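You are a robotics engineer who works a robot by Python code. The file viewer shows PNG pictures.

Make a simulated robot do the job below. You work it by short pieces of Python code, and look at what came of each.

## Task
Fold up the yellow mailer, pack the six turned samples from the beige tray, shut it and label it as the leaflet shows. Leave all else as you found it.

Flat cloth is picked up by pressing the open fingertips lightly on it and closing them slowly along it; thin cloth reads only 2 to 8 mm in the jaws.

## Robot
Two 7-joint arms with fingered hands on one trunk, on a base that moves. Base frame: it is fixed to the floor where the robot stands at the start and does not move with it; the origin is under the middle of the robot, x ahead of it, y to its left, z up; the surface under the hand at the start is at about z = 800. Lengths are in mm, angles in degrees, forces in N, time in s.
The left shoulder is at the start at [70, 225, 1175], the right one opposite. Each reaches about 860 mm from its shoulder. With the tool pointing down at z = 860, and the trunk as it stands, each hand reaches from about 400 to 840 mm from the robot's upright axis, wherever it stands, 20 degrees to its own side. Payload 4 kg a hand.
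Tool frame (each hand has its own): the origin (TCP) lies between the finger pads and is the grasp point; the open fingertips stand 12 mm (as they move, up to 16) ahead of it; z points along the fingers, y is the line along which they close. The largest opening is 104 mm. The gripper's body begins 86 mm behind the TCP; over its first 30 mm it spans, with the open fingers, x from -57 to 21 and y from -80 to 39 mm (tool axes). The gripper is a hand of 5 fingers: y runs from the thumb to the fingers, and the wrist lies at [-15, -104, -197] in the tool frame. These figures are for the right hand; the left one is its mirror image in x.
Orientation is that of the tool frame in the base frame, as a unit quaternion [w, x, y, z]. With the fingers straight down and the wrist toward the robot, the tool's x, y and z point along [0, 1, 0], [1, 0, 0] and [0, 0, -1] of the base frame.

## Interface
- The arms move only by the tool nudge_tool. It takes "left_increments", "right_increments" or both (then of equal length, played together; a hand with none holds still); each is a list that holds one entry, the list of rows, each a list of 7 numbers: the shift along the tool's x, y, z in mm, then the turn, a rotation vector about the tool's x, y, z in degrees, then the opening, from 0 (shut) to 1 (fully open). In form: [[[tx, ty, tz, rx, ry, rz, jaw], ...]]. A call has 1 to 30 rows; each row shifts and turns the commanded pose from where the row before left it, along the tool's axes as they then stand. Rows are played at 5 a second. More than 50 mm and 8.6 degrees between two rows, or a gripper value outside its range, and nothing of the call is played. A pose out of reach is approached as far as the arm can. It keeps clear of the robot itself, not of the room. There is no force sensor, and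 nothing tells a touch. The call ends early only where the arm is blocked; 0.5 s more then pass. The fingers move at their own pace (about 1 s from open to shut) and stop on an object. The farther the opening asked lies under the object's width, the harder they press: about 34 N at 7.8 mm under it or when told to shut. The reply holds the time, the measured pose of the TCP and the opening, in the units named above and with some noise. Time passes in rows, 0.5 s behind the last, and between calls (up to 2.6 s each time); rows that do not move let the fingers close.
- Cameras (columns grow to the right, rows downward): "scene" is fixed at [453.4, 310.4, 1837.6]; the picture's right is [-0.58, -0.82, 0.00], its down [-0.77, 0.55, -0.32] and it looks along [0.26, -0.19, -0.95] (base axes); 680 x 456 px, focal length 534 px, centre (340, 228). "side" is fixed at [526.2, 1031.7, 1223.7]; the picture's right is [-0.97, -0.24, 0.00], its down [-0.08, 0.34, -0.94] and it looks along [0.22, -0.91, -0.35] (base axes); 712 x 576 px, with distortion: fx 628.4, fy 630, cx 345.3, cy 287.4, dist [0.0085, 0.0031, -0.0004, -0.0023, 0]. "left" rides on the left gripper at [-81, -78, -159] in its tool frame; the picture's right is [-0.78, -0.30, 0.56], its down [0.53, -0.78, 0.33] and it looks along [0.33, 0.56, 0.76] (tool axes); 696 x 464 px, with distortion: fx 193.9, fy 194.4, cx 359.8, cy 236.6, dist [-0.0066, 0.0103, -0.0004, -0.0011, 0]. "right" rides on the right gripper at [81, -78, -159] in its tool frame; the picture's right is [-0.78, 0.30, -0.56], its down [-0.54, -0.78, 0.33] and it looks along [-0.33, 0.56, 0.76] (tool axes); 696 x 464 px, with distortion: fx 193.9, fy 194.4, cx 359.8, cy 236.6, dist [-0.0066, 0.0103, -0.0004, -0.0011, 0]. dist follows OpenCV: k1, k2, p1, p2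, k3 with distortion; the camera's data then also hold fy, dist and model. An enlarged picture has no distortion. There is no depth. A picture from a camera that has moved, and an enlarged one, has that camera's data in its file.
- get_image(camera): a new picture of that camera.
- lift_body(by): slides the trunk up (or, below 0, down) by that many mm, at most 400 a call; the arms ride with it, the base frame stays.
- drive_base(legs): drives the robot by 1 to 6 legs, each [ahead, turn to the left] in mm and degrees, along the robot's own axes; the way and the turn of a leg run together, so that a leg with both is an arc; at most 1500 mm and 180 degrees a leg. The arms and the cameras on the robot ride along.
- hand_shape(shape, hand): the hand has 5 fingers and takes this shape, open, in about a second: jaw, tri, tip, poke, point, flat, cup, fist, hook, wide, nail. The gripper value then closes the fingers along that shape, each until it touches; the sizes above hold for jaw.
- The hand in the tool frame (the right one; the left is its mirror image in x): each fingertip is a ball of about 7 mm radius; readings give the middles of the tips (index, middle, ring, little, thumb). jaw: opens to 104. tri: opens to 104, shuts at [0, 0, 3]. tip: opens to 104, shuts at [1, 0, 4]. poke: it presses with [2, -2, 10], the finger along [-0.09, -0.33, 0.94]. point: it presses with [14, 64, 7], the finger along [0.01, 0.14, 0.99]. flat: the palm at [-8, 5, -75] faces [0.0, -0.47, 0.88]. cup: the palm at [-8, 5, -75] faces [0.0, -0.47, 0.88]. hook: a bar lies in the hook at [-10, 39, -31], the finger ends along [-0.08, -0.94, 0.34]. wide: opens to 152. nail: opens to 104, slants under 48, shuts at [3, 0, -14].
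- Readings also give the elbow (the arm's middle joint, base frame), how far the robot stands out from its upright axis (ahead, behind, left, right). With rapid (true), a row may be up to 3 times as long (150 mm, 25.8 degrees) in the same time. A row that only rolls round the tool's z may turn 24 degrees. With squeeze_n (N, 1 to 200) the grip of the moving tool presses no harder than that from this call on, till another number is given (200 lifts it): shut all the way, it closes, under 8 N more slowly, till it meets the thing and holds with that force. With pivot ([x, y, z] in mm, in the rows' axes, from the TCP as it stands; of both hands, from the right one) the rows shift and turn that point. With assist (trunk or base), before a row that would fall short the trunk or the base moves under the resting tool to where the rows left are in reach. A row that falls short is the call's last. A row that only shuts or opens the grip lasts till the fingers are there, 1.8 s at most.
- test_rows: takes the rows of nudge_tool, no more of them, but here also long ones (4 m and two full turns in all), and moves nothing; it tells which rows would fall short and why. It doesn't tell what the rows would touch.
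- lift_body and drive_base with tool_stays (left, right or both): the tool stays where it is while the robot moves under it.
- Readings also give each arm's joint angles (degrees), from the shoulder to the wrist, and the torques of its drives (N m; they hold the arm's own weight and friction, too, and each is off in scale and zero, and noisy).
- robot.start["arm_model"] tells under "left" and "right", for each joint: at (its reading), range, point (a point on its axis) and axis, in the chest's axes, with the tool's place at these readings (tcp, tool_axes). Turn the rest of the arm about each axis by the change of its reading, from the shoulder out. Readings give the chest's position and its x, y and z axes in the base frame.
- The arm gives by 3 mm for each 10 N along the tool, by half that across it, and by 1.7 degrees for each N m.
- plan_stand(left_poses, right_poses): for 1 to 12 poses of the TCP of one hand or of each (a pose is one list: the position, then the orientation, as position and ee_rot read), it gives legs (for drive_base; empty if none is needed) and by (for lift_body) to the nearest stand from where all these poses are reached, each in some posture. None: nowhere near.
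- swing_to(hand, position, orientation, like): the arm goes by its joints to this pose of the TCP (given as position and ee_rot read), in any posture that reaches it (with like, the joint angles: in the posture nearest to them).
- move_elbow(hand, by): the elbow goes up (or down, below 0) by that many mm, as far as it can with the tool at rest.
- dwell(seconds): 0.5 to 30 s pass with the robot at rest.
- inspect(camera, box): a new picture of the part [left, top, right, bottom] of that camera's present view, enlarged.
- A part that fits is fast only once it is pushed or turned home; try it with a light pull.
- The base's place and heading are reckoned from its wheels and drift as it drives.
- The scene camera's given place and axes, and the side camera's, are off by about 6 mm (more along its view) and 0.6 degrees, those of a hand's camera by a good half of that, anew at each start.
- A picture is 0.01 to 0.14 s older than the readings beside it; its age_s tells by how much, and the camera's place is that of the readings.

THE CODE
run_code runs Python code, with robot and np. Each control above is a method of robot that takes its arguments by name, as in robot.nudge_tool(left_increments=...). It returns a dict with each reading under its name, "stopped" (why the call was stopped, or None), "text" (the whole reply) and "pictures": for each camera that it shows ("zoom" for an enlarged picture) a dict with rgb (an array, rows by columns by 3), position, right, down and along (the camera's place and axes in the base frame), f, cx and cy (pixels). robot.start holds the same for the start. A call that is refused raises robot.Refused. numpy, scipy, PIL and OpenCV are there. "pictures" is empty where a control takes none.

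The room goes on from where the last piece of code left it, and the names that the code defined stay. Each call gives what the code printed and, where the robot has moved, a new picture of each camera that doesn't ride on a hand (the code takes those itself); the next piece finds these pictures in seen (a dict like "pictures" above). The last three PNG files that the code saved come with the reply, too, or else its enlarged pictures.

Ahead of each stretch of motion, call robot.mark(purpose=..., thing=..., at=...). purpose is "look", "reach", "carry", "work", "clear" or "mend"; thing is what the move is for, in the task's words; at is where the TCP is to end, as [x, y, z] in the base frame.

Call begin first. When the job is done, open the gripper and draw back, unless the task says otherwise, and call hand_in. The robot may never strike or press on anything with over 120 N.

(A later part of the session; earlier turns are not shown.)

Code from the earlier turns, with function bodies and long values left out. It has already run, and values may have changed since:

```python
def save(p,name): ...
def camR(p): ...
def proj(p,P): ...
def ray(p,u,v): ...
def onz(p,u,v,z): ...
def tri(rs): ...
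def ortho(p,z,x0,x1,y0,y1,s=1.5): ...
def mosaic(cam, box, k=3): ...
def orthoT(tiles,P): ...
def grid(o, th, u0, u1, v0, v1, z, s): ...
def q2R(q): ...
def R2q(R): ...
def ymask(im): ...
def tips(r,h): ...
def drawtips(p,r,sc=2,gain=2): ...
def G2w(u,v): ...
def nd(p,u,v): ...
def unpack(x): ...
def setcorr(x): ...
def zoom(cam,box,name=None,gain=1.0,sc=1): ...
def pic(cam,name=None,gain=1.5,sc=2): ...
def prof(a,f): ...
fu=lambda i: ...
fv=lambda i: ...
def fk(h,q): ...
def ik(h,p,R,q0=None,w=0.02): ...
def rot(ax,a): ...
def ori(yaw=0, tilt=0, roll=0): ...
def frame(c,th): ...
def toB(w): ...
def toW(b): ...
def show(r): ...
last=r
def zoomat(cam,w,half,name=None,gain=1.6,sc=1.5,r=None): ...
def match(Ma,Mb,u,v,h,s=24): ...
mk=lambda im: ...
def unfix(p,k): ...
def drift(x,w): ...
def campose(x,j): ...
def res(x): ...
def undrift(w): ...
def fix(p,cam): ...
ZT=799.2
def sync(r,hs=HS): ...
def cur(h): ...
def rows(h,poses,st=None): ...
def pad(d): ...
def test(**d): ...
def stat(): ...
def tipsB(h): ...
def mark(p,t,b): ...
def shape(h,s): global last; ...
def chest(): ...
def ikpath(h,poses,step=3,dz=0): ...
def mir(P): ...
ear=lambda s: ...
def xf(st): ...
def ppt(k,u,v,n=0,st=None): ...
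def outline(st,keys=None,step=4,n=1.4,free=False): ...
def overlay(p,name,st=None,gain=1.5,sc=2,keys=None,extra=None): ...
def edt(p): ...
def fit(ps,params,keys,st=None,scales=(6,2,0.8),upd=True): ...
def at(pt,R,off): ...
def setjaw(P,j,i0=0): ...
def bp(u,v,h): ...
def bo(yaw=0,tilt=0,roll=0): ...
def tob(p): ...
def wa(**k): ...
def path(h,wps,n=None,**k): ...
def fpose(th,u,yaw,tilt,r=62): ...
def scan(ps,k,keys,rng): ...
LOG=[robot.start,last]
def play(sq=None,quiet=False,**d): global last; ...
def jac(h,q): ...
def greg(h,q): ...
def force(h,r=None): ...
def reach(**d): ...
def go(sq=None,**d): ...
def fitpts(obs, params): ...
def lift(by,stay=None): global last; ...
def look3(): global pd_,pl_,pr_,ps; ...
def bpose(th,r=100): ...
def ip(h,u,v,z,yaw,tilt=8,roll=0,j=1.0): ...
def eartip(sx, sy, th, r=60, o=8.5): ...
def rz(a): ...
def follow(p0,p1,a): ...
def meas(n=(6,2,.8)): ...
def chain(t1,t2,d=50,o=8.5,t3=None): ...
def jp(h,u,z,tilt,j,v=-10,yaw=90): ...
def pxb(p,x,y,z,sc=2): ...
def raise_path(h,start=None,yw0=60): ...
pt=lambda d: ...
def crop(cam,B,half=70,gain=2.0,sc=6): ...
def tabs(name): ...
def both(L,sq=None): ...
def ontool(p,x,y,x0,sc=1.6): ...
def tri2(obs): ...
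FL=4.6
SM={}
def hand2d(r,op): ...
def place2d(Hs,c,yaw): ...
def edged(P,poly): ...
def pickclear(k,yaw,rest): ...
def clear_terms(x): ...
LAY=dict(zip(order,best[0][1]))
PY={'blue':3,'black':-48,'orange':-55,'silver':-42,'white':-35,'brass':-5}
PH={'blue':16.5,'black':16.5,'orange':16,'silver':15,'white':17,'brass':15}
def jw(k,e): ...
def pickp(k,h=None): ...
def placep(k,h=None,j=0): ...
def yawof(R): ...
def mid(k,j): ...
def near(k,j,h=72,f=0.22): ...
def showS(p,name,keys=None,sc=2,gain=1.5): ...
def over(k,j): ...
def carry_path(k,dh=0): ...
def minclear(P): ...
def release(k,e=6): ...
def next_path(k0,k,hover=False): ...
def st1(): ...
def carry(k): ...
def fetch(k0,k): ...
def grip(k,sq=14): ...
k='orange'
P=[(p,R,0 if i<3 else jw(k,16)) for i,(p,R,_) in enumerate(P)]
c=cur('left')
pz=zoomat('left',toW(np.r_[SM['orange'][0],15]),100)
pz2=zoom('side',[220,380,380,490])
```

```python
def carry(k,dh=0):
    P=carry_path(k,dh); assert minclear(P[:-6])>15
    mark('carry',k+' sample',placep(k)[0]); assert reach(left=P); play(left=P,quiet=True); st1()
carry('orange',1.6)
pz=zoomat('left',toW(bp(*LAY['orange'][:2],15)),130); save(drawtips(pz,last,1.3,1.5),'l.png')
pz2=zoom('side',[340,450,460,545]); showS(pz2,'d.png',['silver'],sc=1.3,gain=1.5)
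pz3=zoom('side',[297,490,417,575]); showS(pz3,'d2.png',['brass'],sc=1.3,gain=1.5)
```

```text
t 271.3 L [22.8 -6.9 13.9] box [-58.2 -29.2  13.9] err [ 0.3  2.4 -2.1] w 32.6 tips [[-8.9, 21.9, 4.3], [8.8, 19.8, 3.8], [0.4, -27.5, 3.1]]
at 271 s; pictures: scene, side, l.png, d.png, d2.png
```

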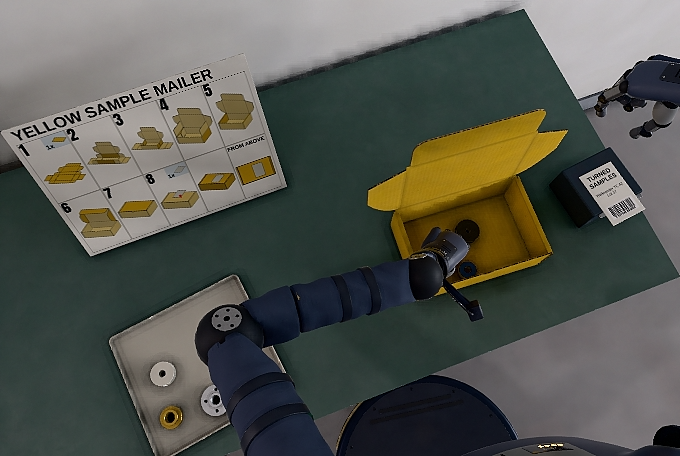

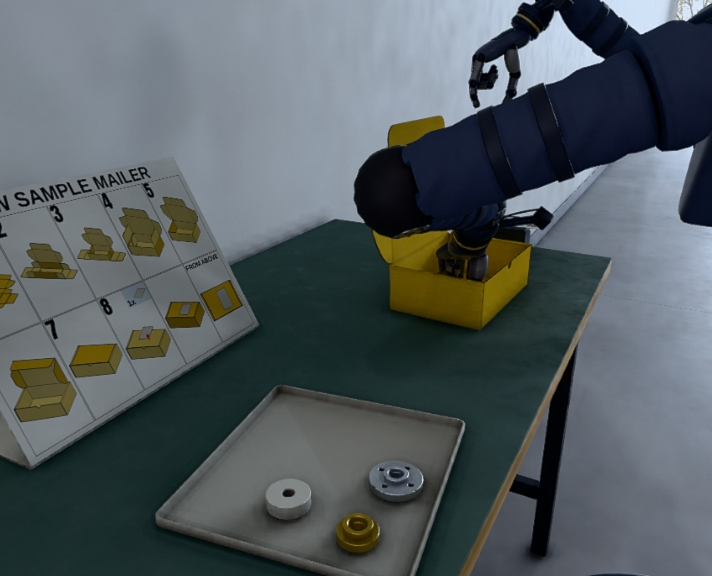

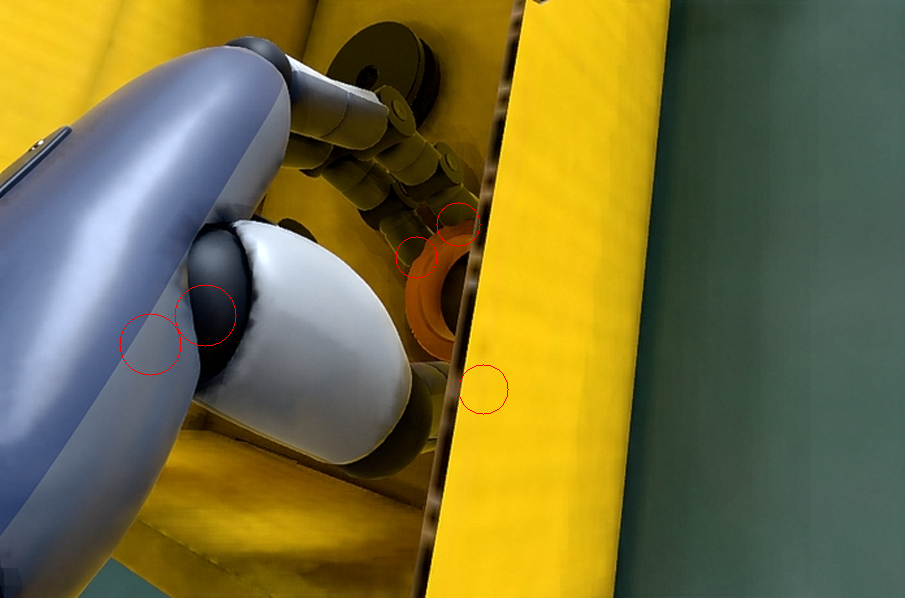

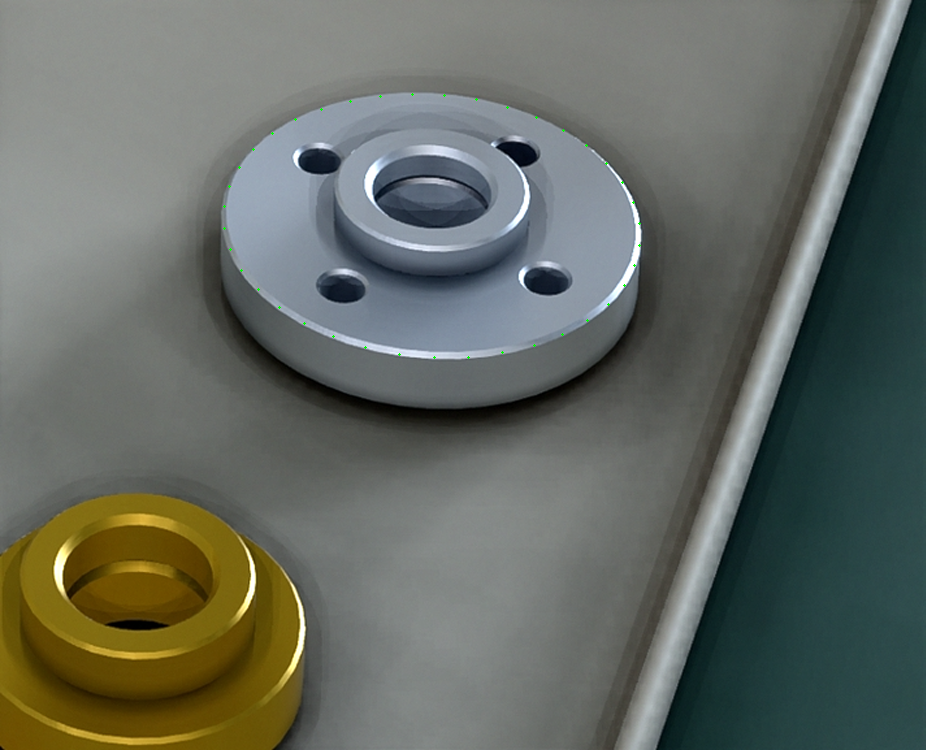

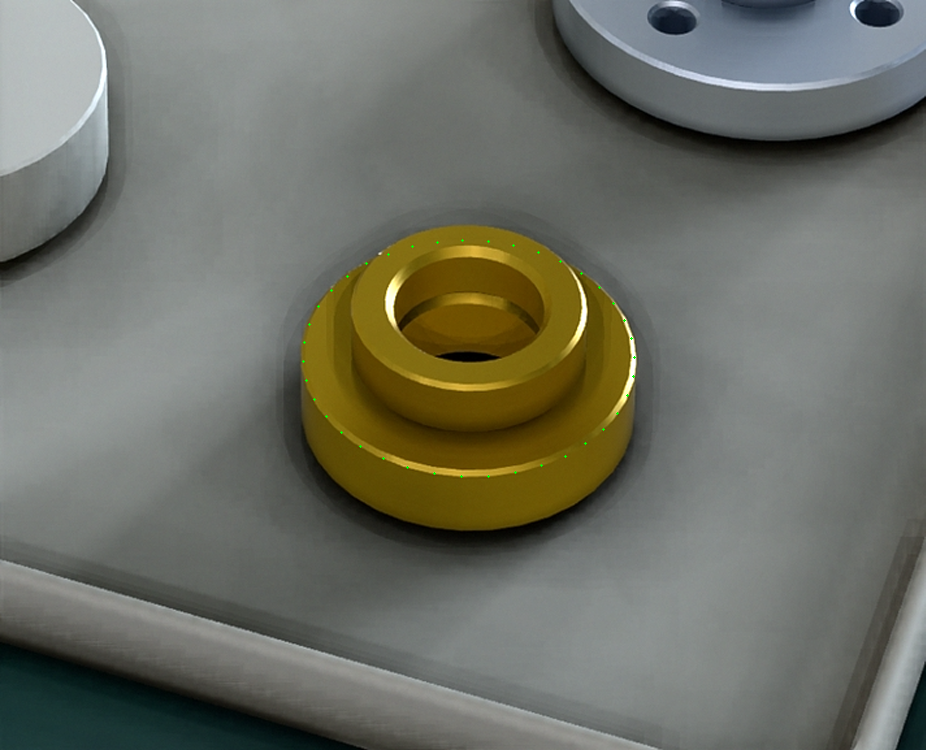

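```python
PH['silver']=15.8; SM['silver']=(SM['silver'][0]+[1.0,0],)+SM['silver'][1:]
fetch('orange','silver')
pz=zoomat('left',toW(np.r_[SM['silver'][0],15]),100); showS(pz,'l0.png',['silver'],sc=1.3)
pz2=zoom('side',[330,430,470,545]); showS(pz2,'d.png',['silver'],sc=1.3,gain=2)
zoomat('scene',toW(bp(0,0,20)),190,'s.png',sc=1); print(force('left'))
```

```text
t 276.9 L [-427.8 -230.8   16.7] box [-546.6 -150.    16.7] err [-1.   0.4  0.9] w 70.6 tips [[-8.1, 41.3, 4.3], [7.2, 42.9, 2.9], [-0.4, -44.2, 2.1]]
[-1.4 -0.2  0.2]
at 277 s; pictures: scene, side, l0.png, d.png, s.png
```

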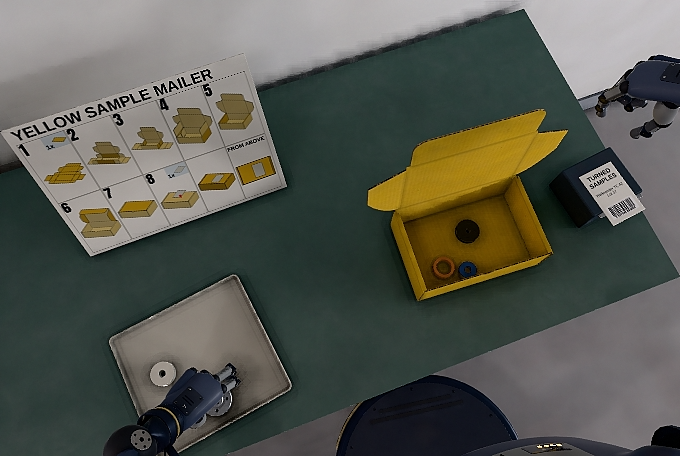

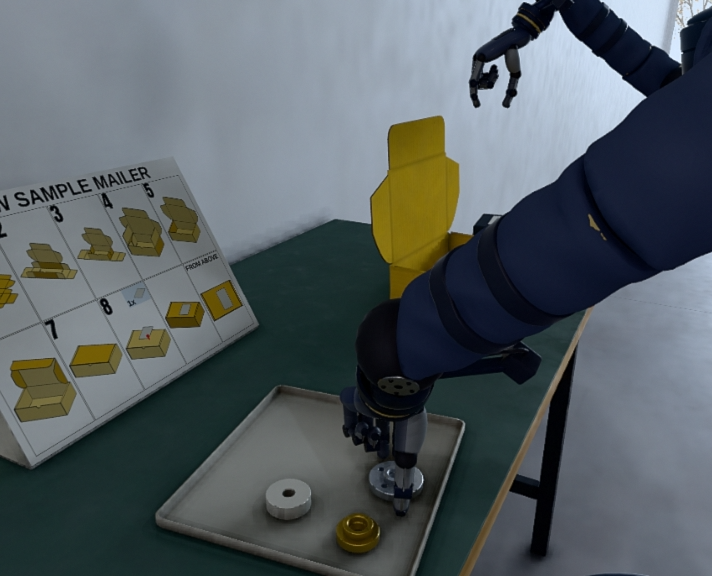

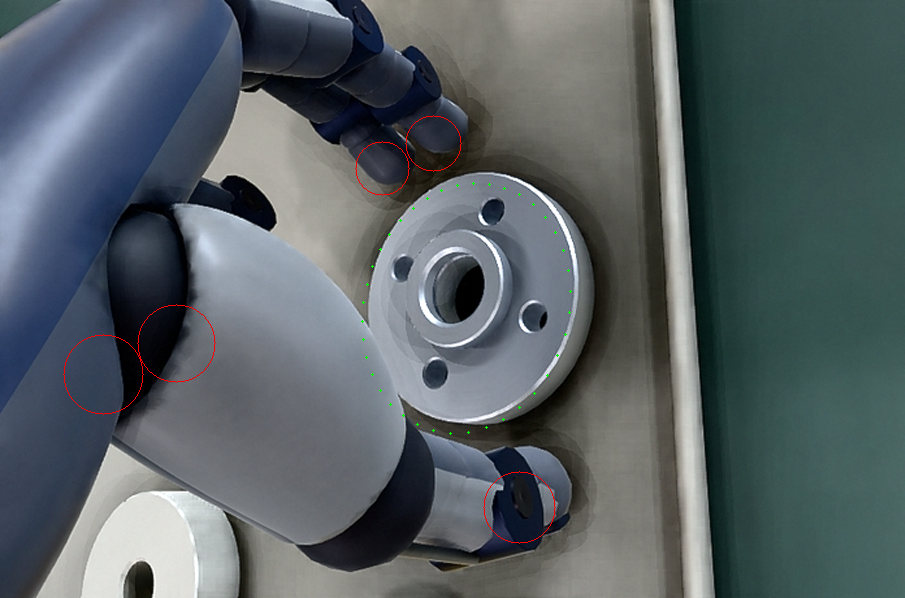

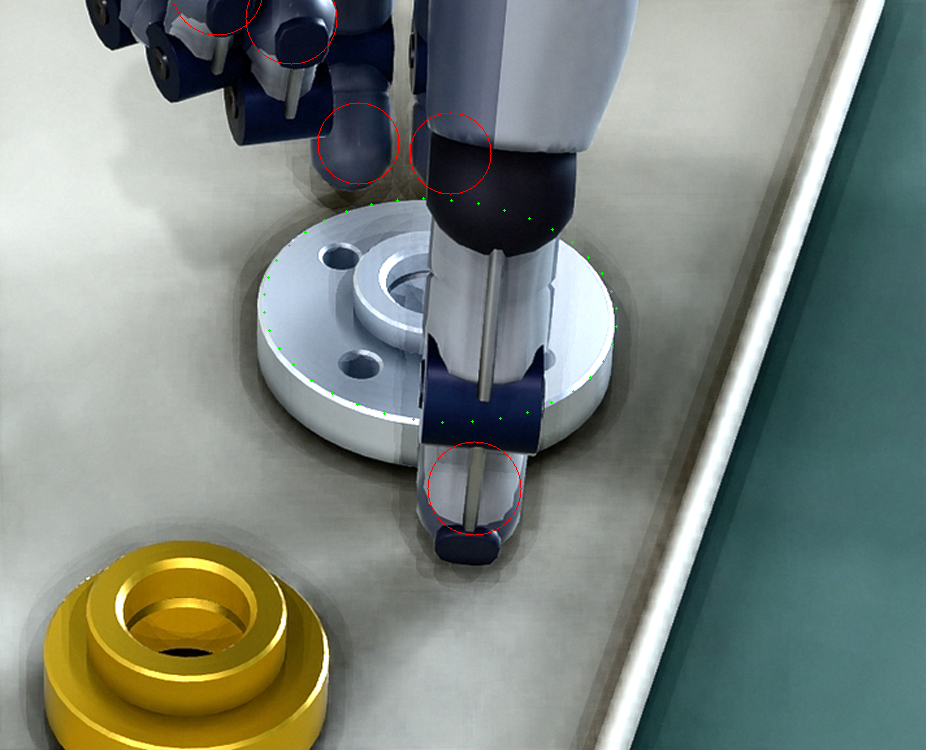

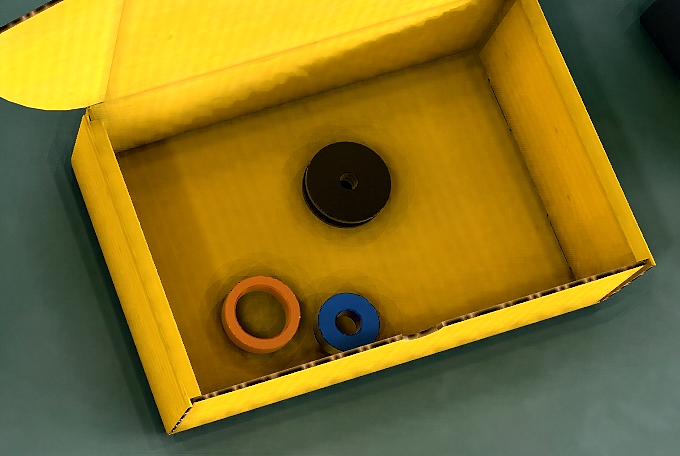

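```python
c=cur('left'); play(left=[(c[0]-[0,0,0.6],c[1],0.0)]*5,sq=16,quiet=True); st1()
pz=zoomat('left',toW(np.r_[SM['silver'][0],15]),100); showS(pz,'l0.png',['silver'],sc=1.3)
pz2=zoom('side',[330,430,470,545]); showS(pz2,'d.png',['silver'],sc=1.3,gain=2); print(force('left'))
```

```text
t 278.6 L [-427.8 -230.5   16.9] box [-546.5 -149.7   16.9] err [-1.   0.7  1.7] w 50.9 tips [[-9.1, 32.1, 4.4], [9.8, 31.4, 3.3], [-0.3, -34.3, 3.3]]
[-2.8 -2.4  3.3]
at 279 s; pictures: scene, side, l0.png, d.png
```

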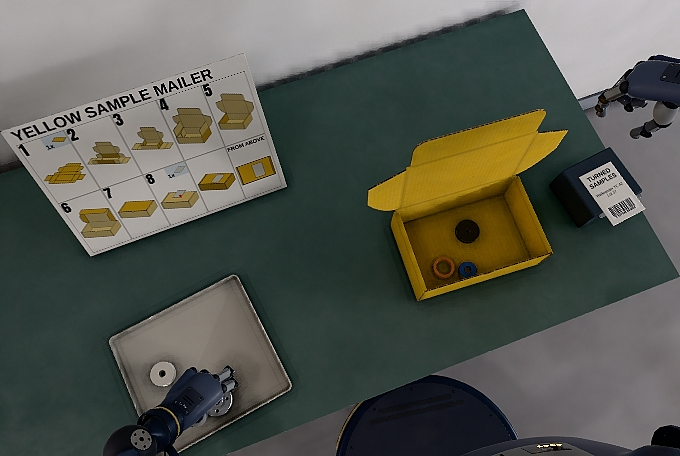

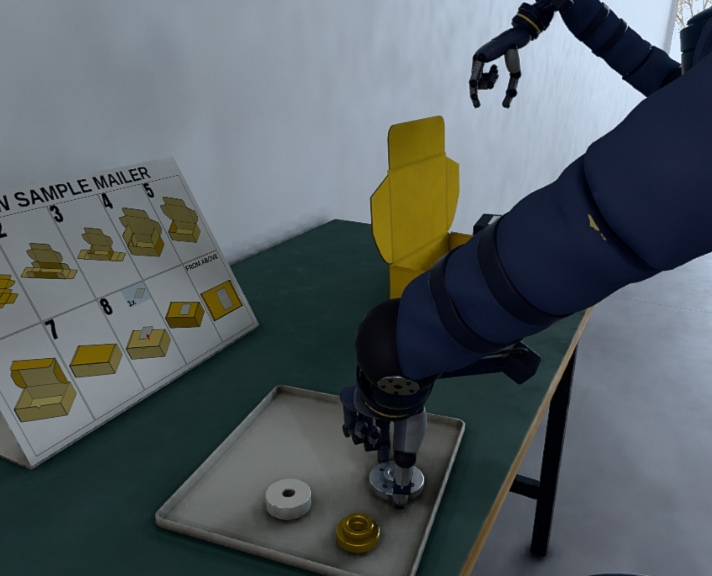

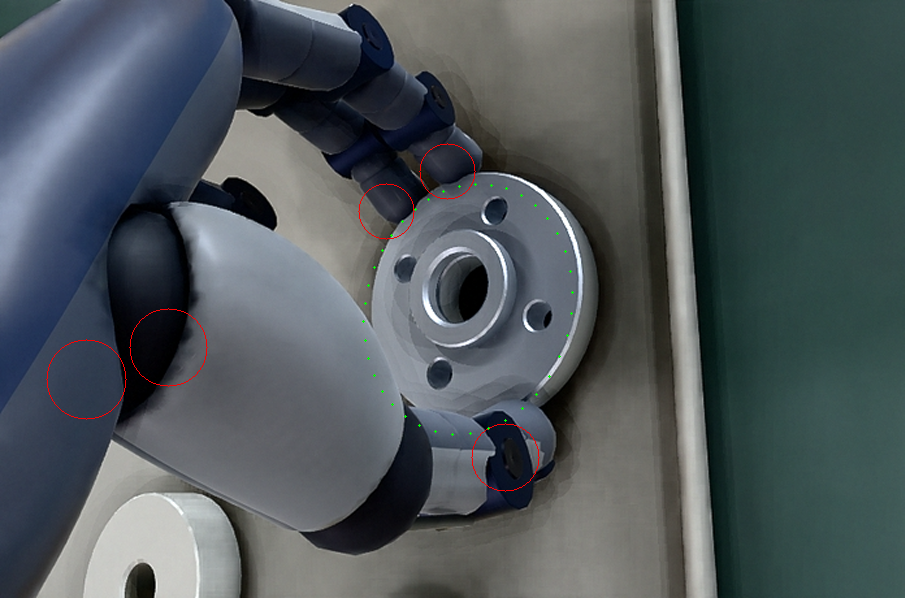

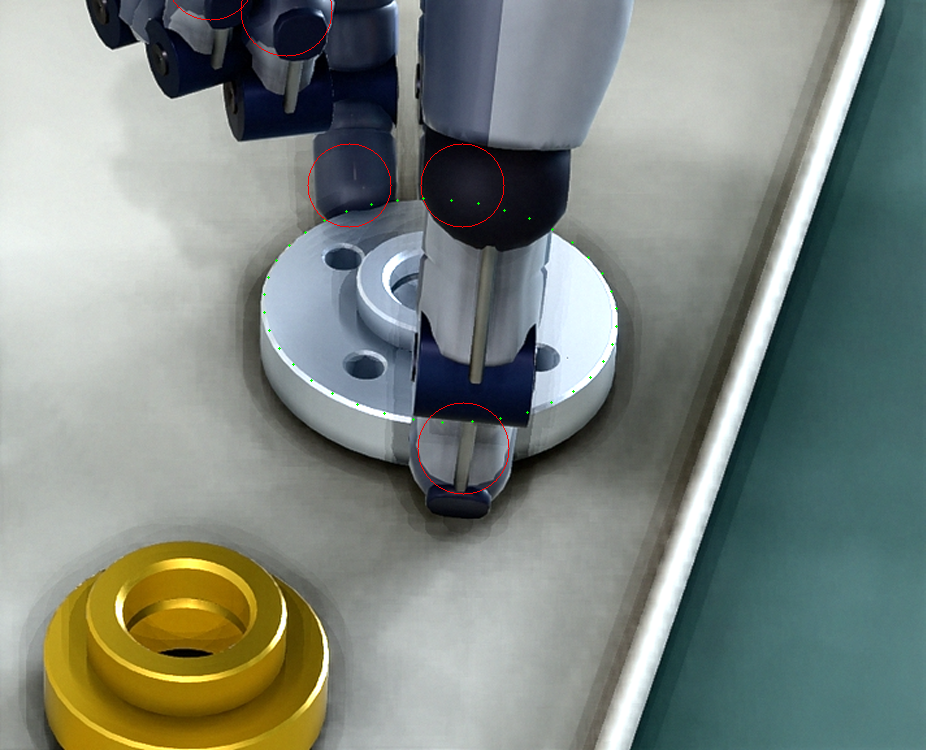

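```python
mark('carry','silver sample',placep('silver')[0])
c=cur('left'); play(left=[(c[0]+[0,0,z],c[1],0.0) for z in (0.8,1.6,2.5,4,7,11)],quiet=True); st1()
pz=zoomat('left',toW(np.r_[SM['silver'][0],15]),100); showS(pz,'l0.png',['silver'],sc=1.3)
pz2=zoom('side',[330,430,470,545]); showS(pz2,'d.png',['silver'],sc=1.3,gain=2); print(force('left'))
```

```text
t 280.2 L [-427.  -230.7   27.2] box [-545.8 -150.1   27.2] err [-0.3  0.5  1. ] w 48.1 tips [[-8.2, 29.4, 3.8], [9.4, 29.6, 2.8], [-0.3, -34.3, 3.3]]
[-2.2 -2.2  7.2]
at 280 s; pictures: scene, side, l0.png, d.png
```

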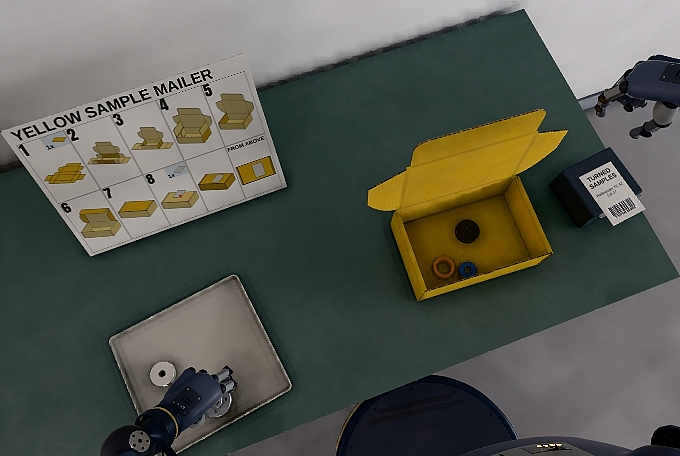

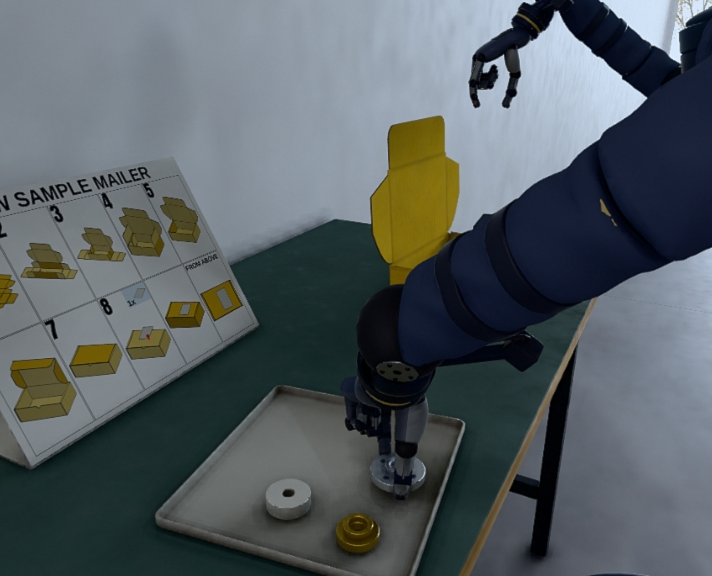

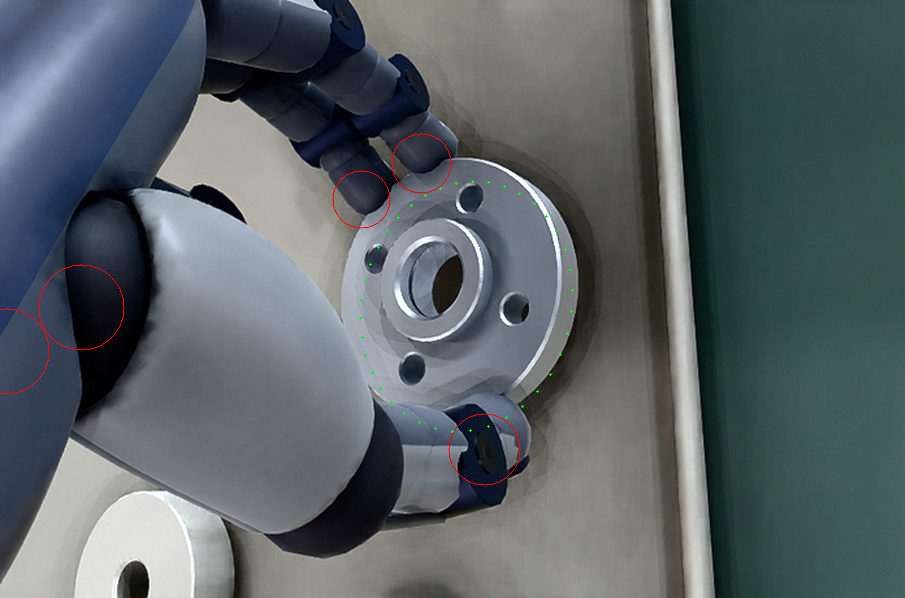

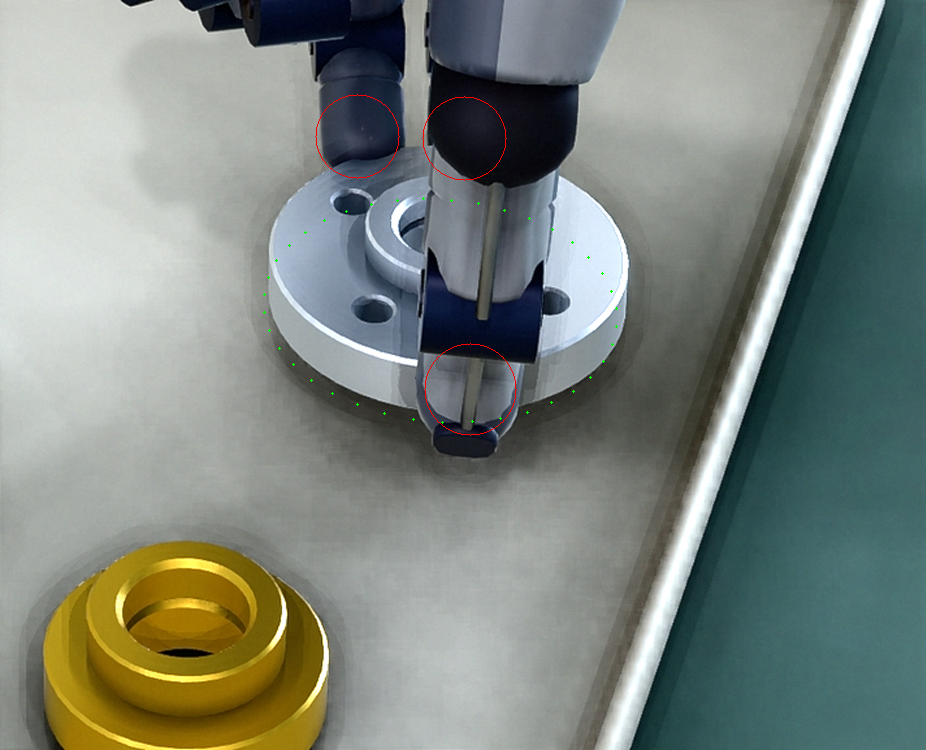

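```python
def carry(k,dh=0,v=40):
    P=path('left',[pickp(k,48)[:2]+(0,),near(k,0,78),mid(k,0),over(k,0),placep(k,92),placep(k,PH[k]-1.1+dh+10)],v=v,w=7.5)+[placep(k,PH[k]-1.1+dh+3),placep(k,PH[k]-1.1+dh)]
    assert minclear(P[:-7])>15
    mark('carry',k+' sample',placep(k)[0]); assert reach(left=P); play(left=P,quiet=True); st1()
carry('silver',0.8,35)
pz=zoomat('left',toW(bp(*LAY['silver'][:2],15)),130); save(drawtips(pz,last,1.3,1.5),'l.png')
```

```text
t 285.5 L [133.8  59.7  15.8] box [64.7 11.8 15.8] err [0.2 1.  0.3] w 47.4 tips [[-8.2, 29.4, 3.8], [9.3, 30.5, 4.2], [1.4, -34.1, 2.8]]
at 286 s; pictures: scene, side, l.png
```

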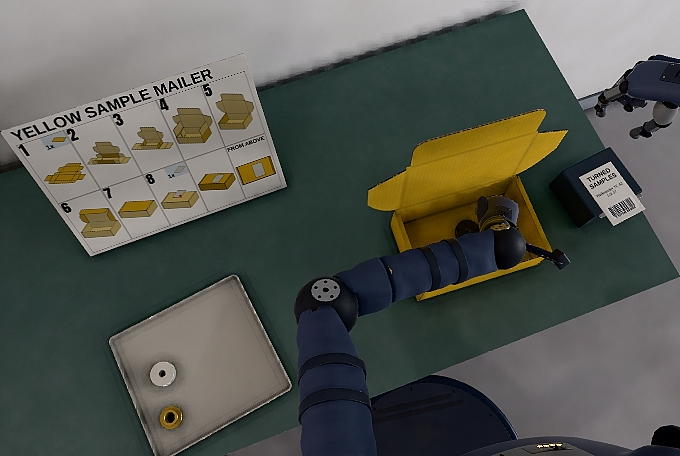

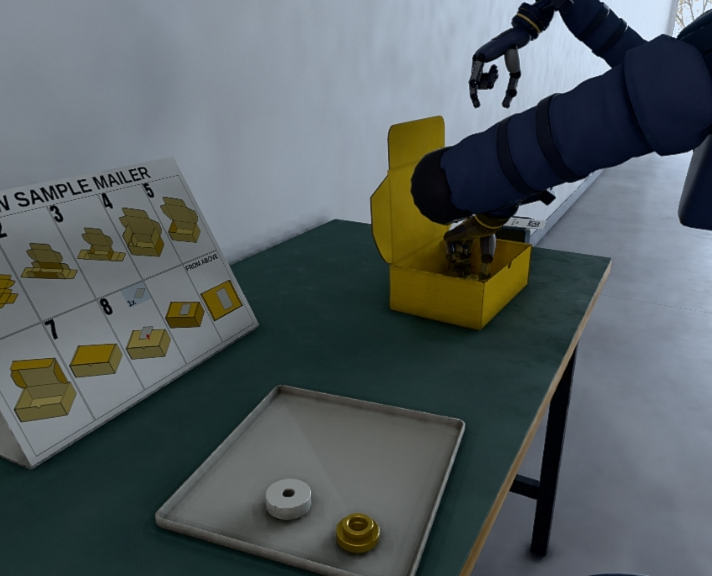

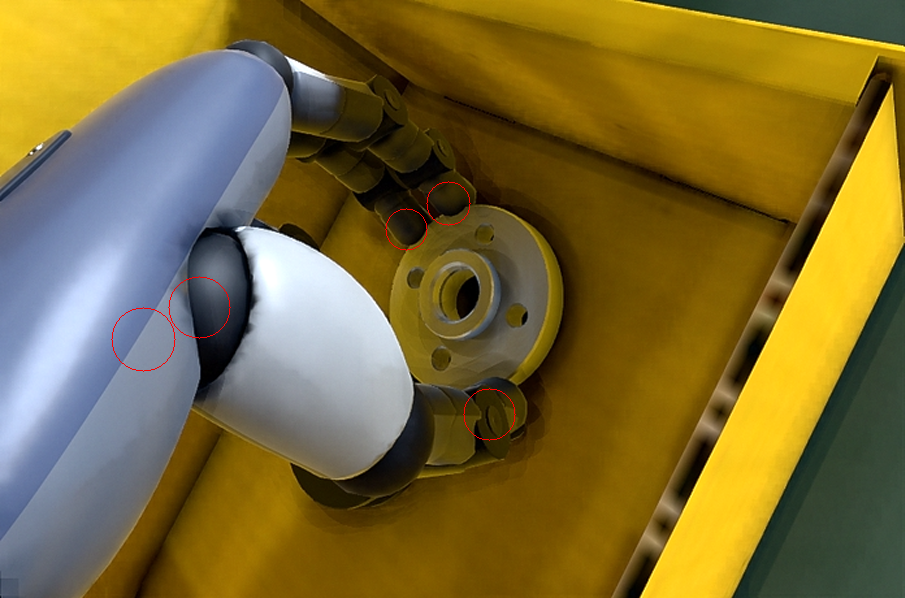

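```python
PH['white']=17.8; SM['white']=(SM['white'][0]+[1.5,0],)+SM['white'][1:]
def grip(k,sq=15):
    c=cur('left'); play(left=[(c[0],c[1],0.0)]*5,sq=sq,quiet=True); st1()
    return 2*SM[k][1]-13<last['left_gripper_width']<2*SM[k][1]-6.5
fetch('silver','white')
ok=grip('white'); print(ok)
pz=zoomat('left',toW(np.r_[SM['white'][0],15]),100); showS(pz,'l0.png',['white'],sc=1.0)
ps=zoomat('scene',toW(bp(0,0,20)),190,'s.png',sc=1)
```

```text
t 292.5 L [-523.2 -178.1   18.1] box [-628.2  -77.9   18.1] err [ 1.6 -1.3  0.3] w 61.7 tips [[-7.8, 36.3, 3.5], [8.5, 36.3, 4.1], [0.4, -37.8, 3.4]]
t 294.8 L [-523.3 -178.1   18. ] box [-628.3  -77.9   18. ] err [ 1.5 -1.3  0.2] w 35.5 tips [[-8.5, 21.3, 3.8], [9.2, 23.4, 4.9], [0.0, -29.2, 3.0]]
True
at 295 s; pictures: scene, side, l0.png, s.png
```

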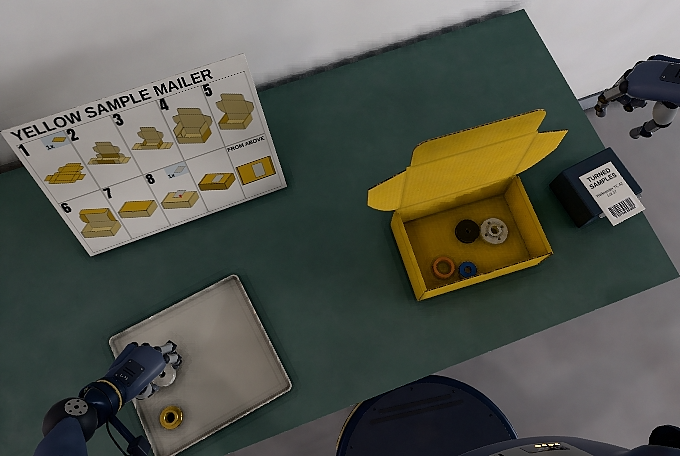

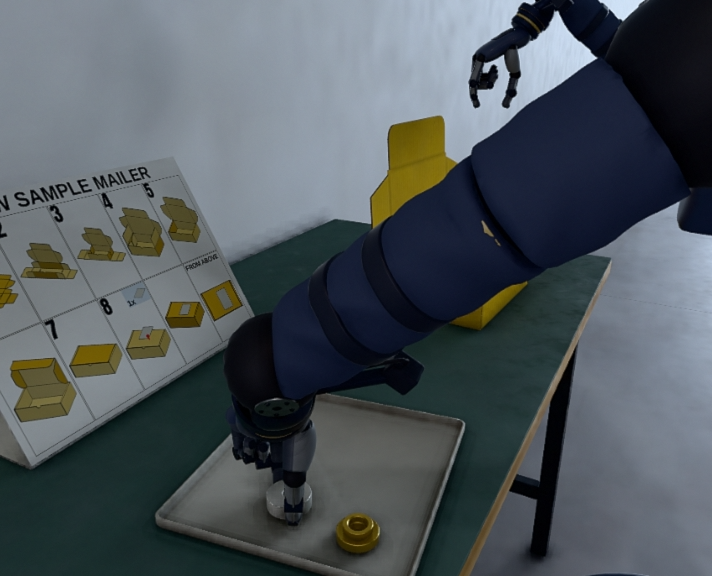

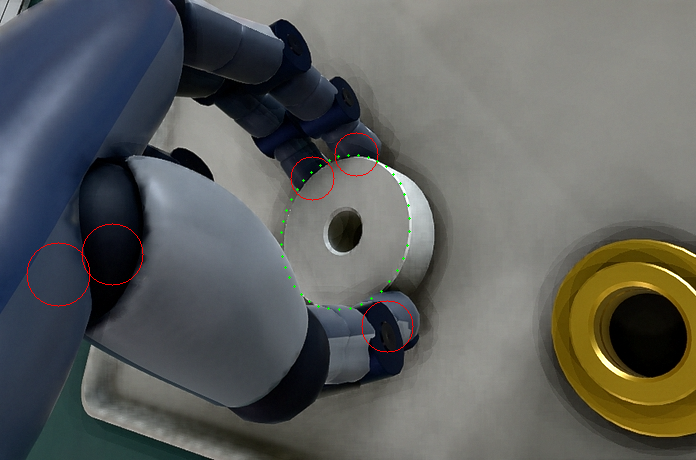

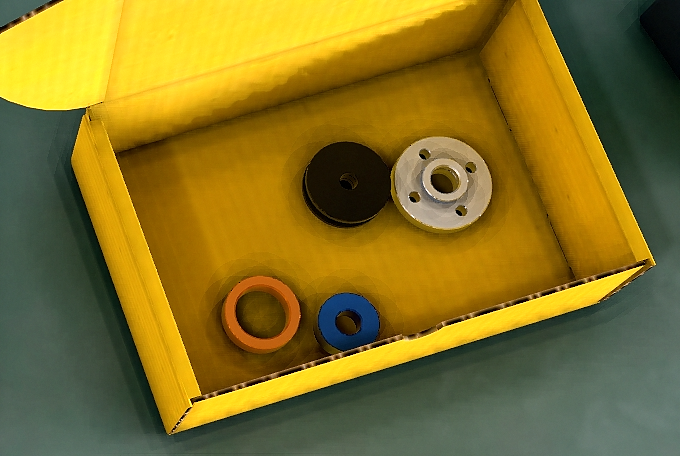

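```python
for k,(x,y,z) in {'silver':(443,184,11),'black':(348,181,15.5),'blue':(349,321,16),'orange':(262,312,14.4)}.items(): print(k,pxb(ps,x,y,z,1))
LAY['white'][0]+=3
carry('white',-0.5)
pz=zoomat('left',toW(bp(*LAY['white'][:2],15)),130); save(drawtips(pz,last,1.3,1.5),'l.png')
```

```text
silver [67.8 10.5 11. ]
black [15.1 26.4 15.5]
blue [-13.6 -50.3  16. ]
orange [-57.6 -31.5  14.4]
t 300.1 L [142.2   0.6  16. ] box [ 60.  -47.7  16. ] err [ 2.3 -1.2 -0.2] w 35.8 tips [[-7.4, 21.6, 4.3], [10.7, 22.2, 2.8], [-0.5, -29.6, 3.1]]
at 300 s; pictures: scene, side, l.png
```

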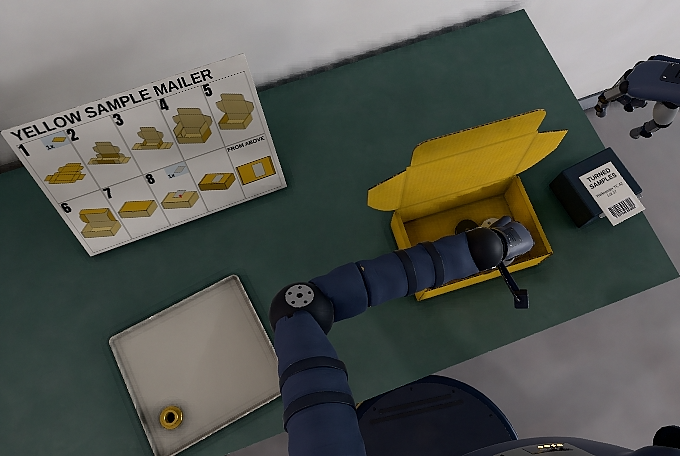

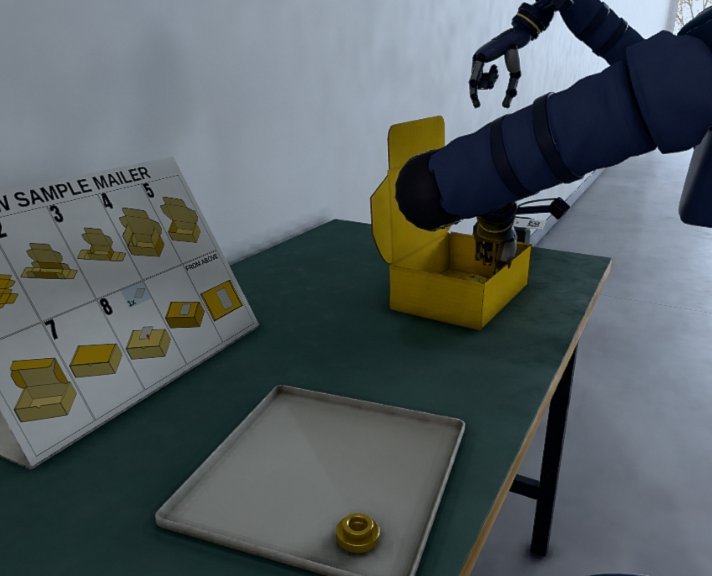

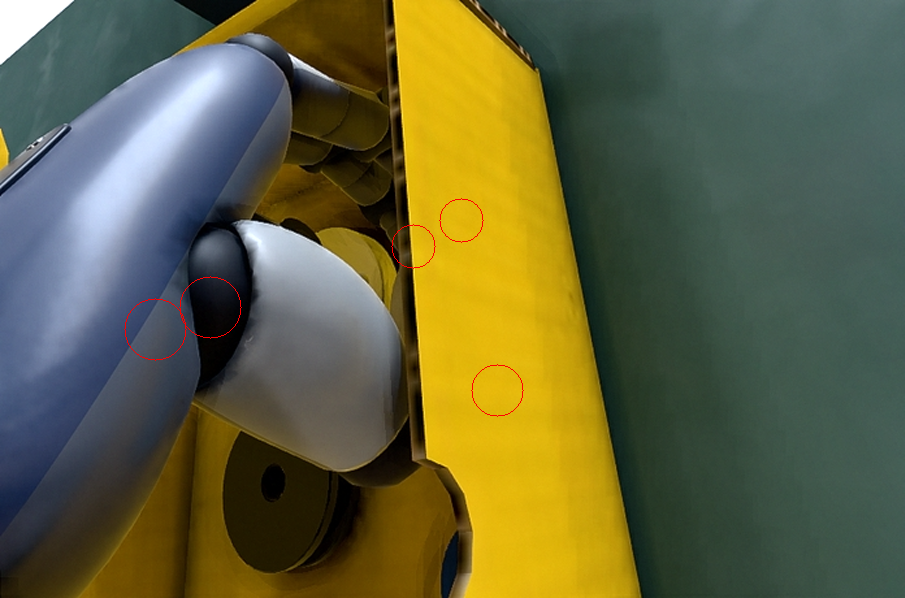

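```python
PH['brass']=16.2; SM['brass']=(SM['brass'][0]+[-1.0,0],)+SM['brass'][1:]; PY['brass']=-10
fetch('white','brass')
ok=grip('brass',16); print(ok)
pz=zoomat('left',toW(np.r_[SM['brass'][0],15]),100); showS(pz,'l0.png',['brass'],sc=1.2)
pz2=zoom('side',[290,475,430,575]); showS(pz2,'d.png',['brass'],sc=1.2,gain=2)
ps=zoomat('scene',toW(bp(0,0,20)),190,'s.png',sc=1)
```

```text
t 307.2 L [-511.  -259.1   17.1] box [-633.9 -159.5   17.1] err [ 0.9 -2.3  0.9] w 54.3 tips [[-9.2, 34.7, 4.5], [8.8, 34.8, 3.9], [-0.1, -34.9, 2.3]]
t 309.6 L [-510.7 -256.9   19.1] box [-633.1 -157.5   19.1] err [ 1.1 -0.2  2.9] w 30.8 tips [[-8.0, 21.5, 4.2], [8.4, 20.6, 3.9], [1.6, -24.3, 3.0]]
True
at 310 s; pictures: scene, side, l0.png, d.png, s.png
```

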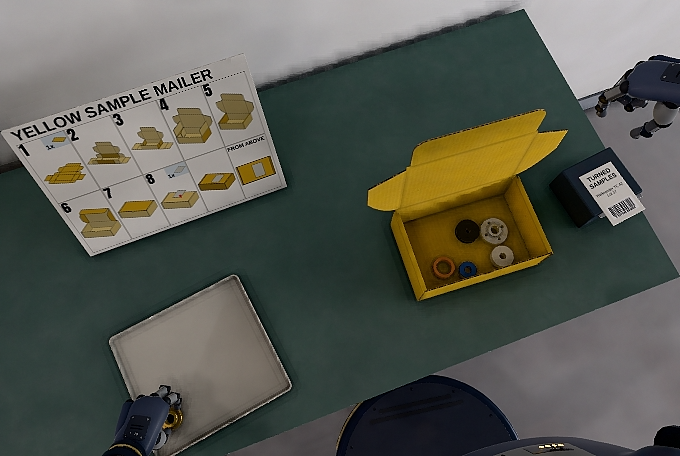

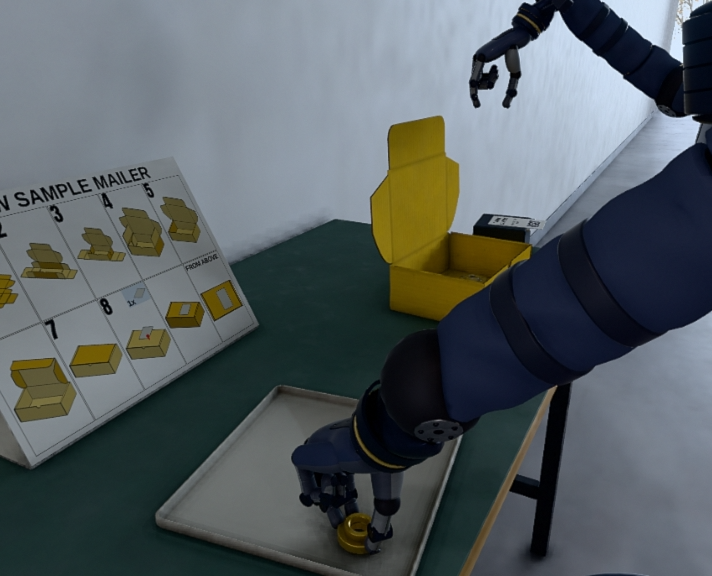

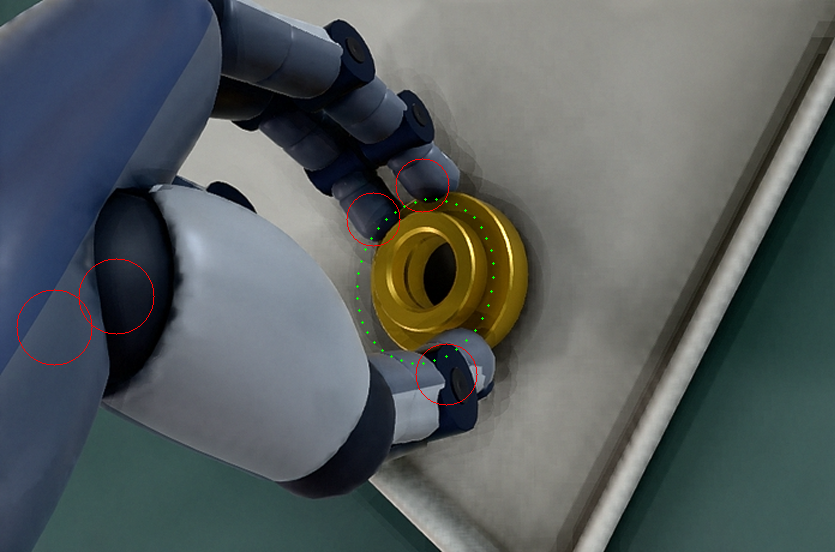

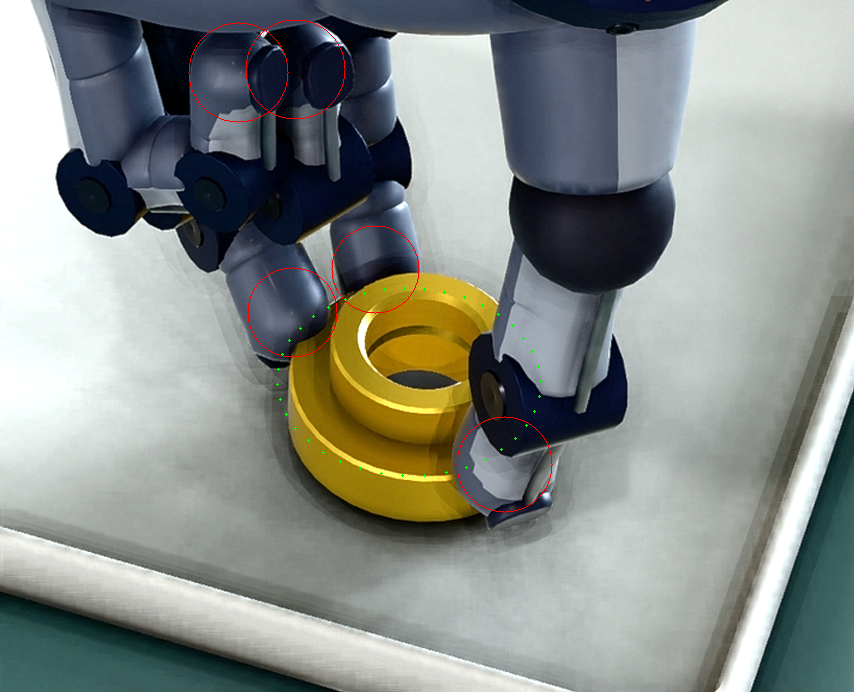

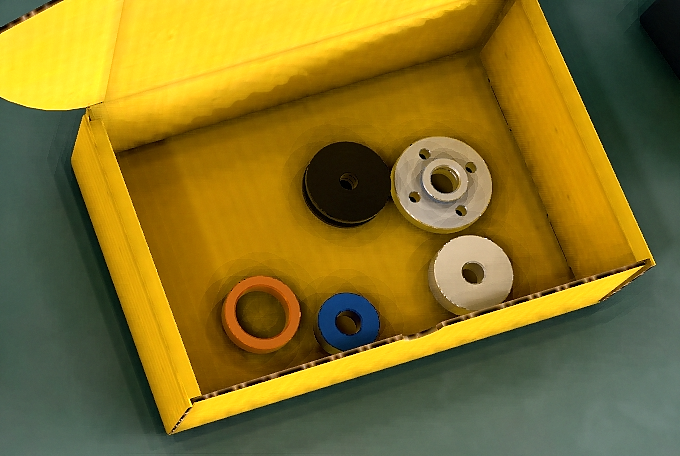

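```python
mark('carry','brass sample',placep('brass')[0])
c=cur('left'); play(left=[(c[0]+[0,0,z],c[1],0.0) for z in (2,5,9,14)],quiet=True); st1()
pz=zoomat('left',toW(np.r_[SM['brass'][0],25]),100); showS(pz,'l0.png',['brass'],sc=1.2)
pz2=zoom('side',[290,475,430,575]); showS(pz2,'d.png',['brass'],sc=1.2,gain=2)
```

```text
t 310.9 L [-509.5 -256.8   30.6] box [-631.9 -157.7   30.6] err [ 2.4 -0.1  0.4] w 28.7 tips [[-9.4, 21.5, 3.6], [9.5, 19.4, 3.2], [-0.3, -20.0, 1.7]]
at 311 s; pictures: scene, side, l0.png, d.png
```

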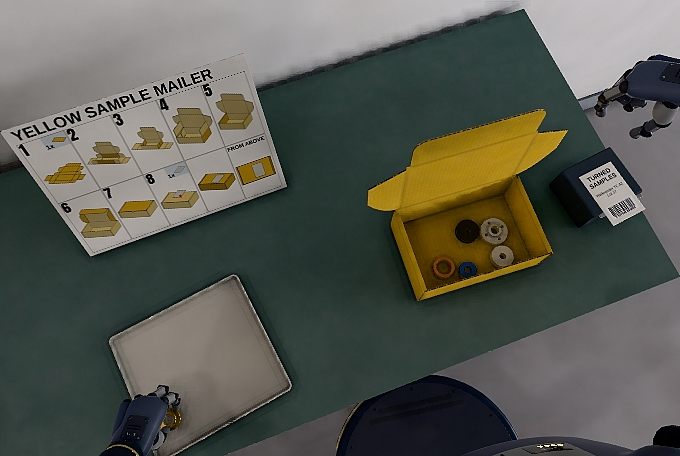

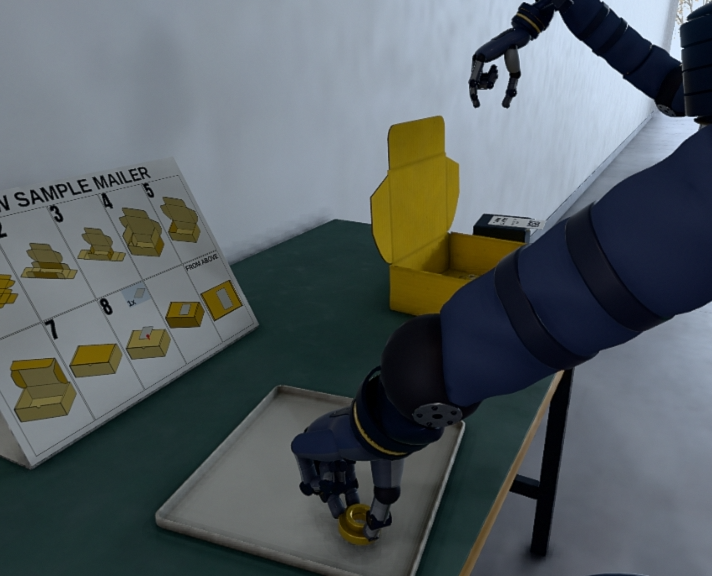

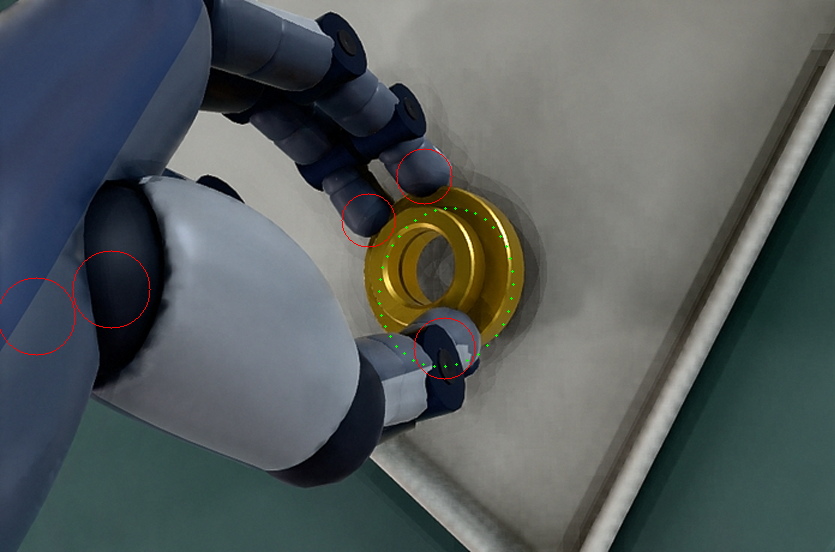

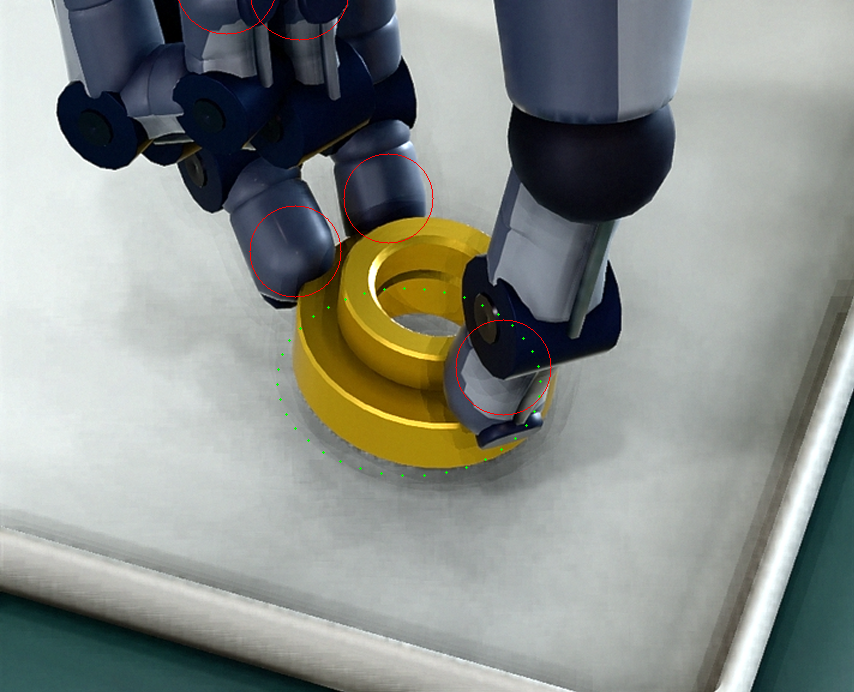

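```python
pz3=zoom('side',[290,475,430,575]); showS(pz3,'d.png',['brass'],sc=1.2,gain=2)
r=robot.get_image(camera='left'); print({k:v for k,v in r.items() if k in('clock','left_gripper_width','left_fingertips')}); print(r['text'][:600])
print(np.abs(pz3['rgb'].astype(float)-pz2['rgb']).mean())
```

```text
{}
taken
0.7962209283456338
at 311 s; pictures: d.png
```

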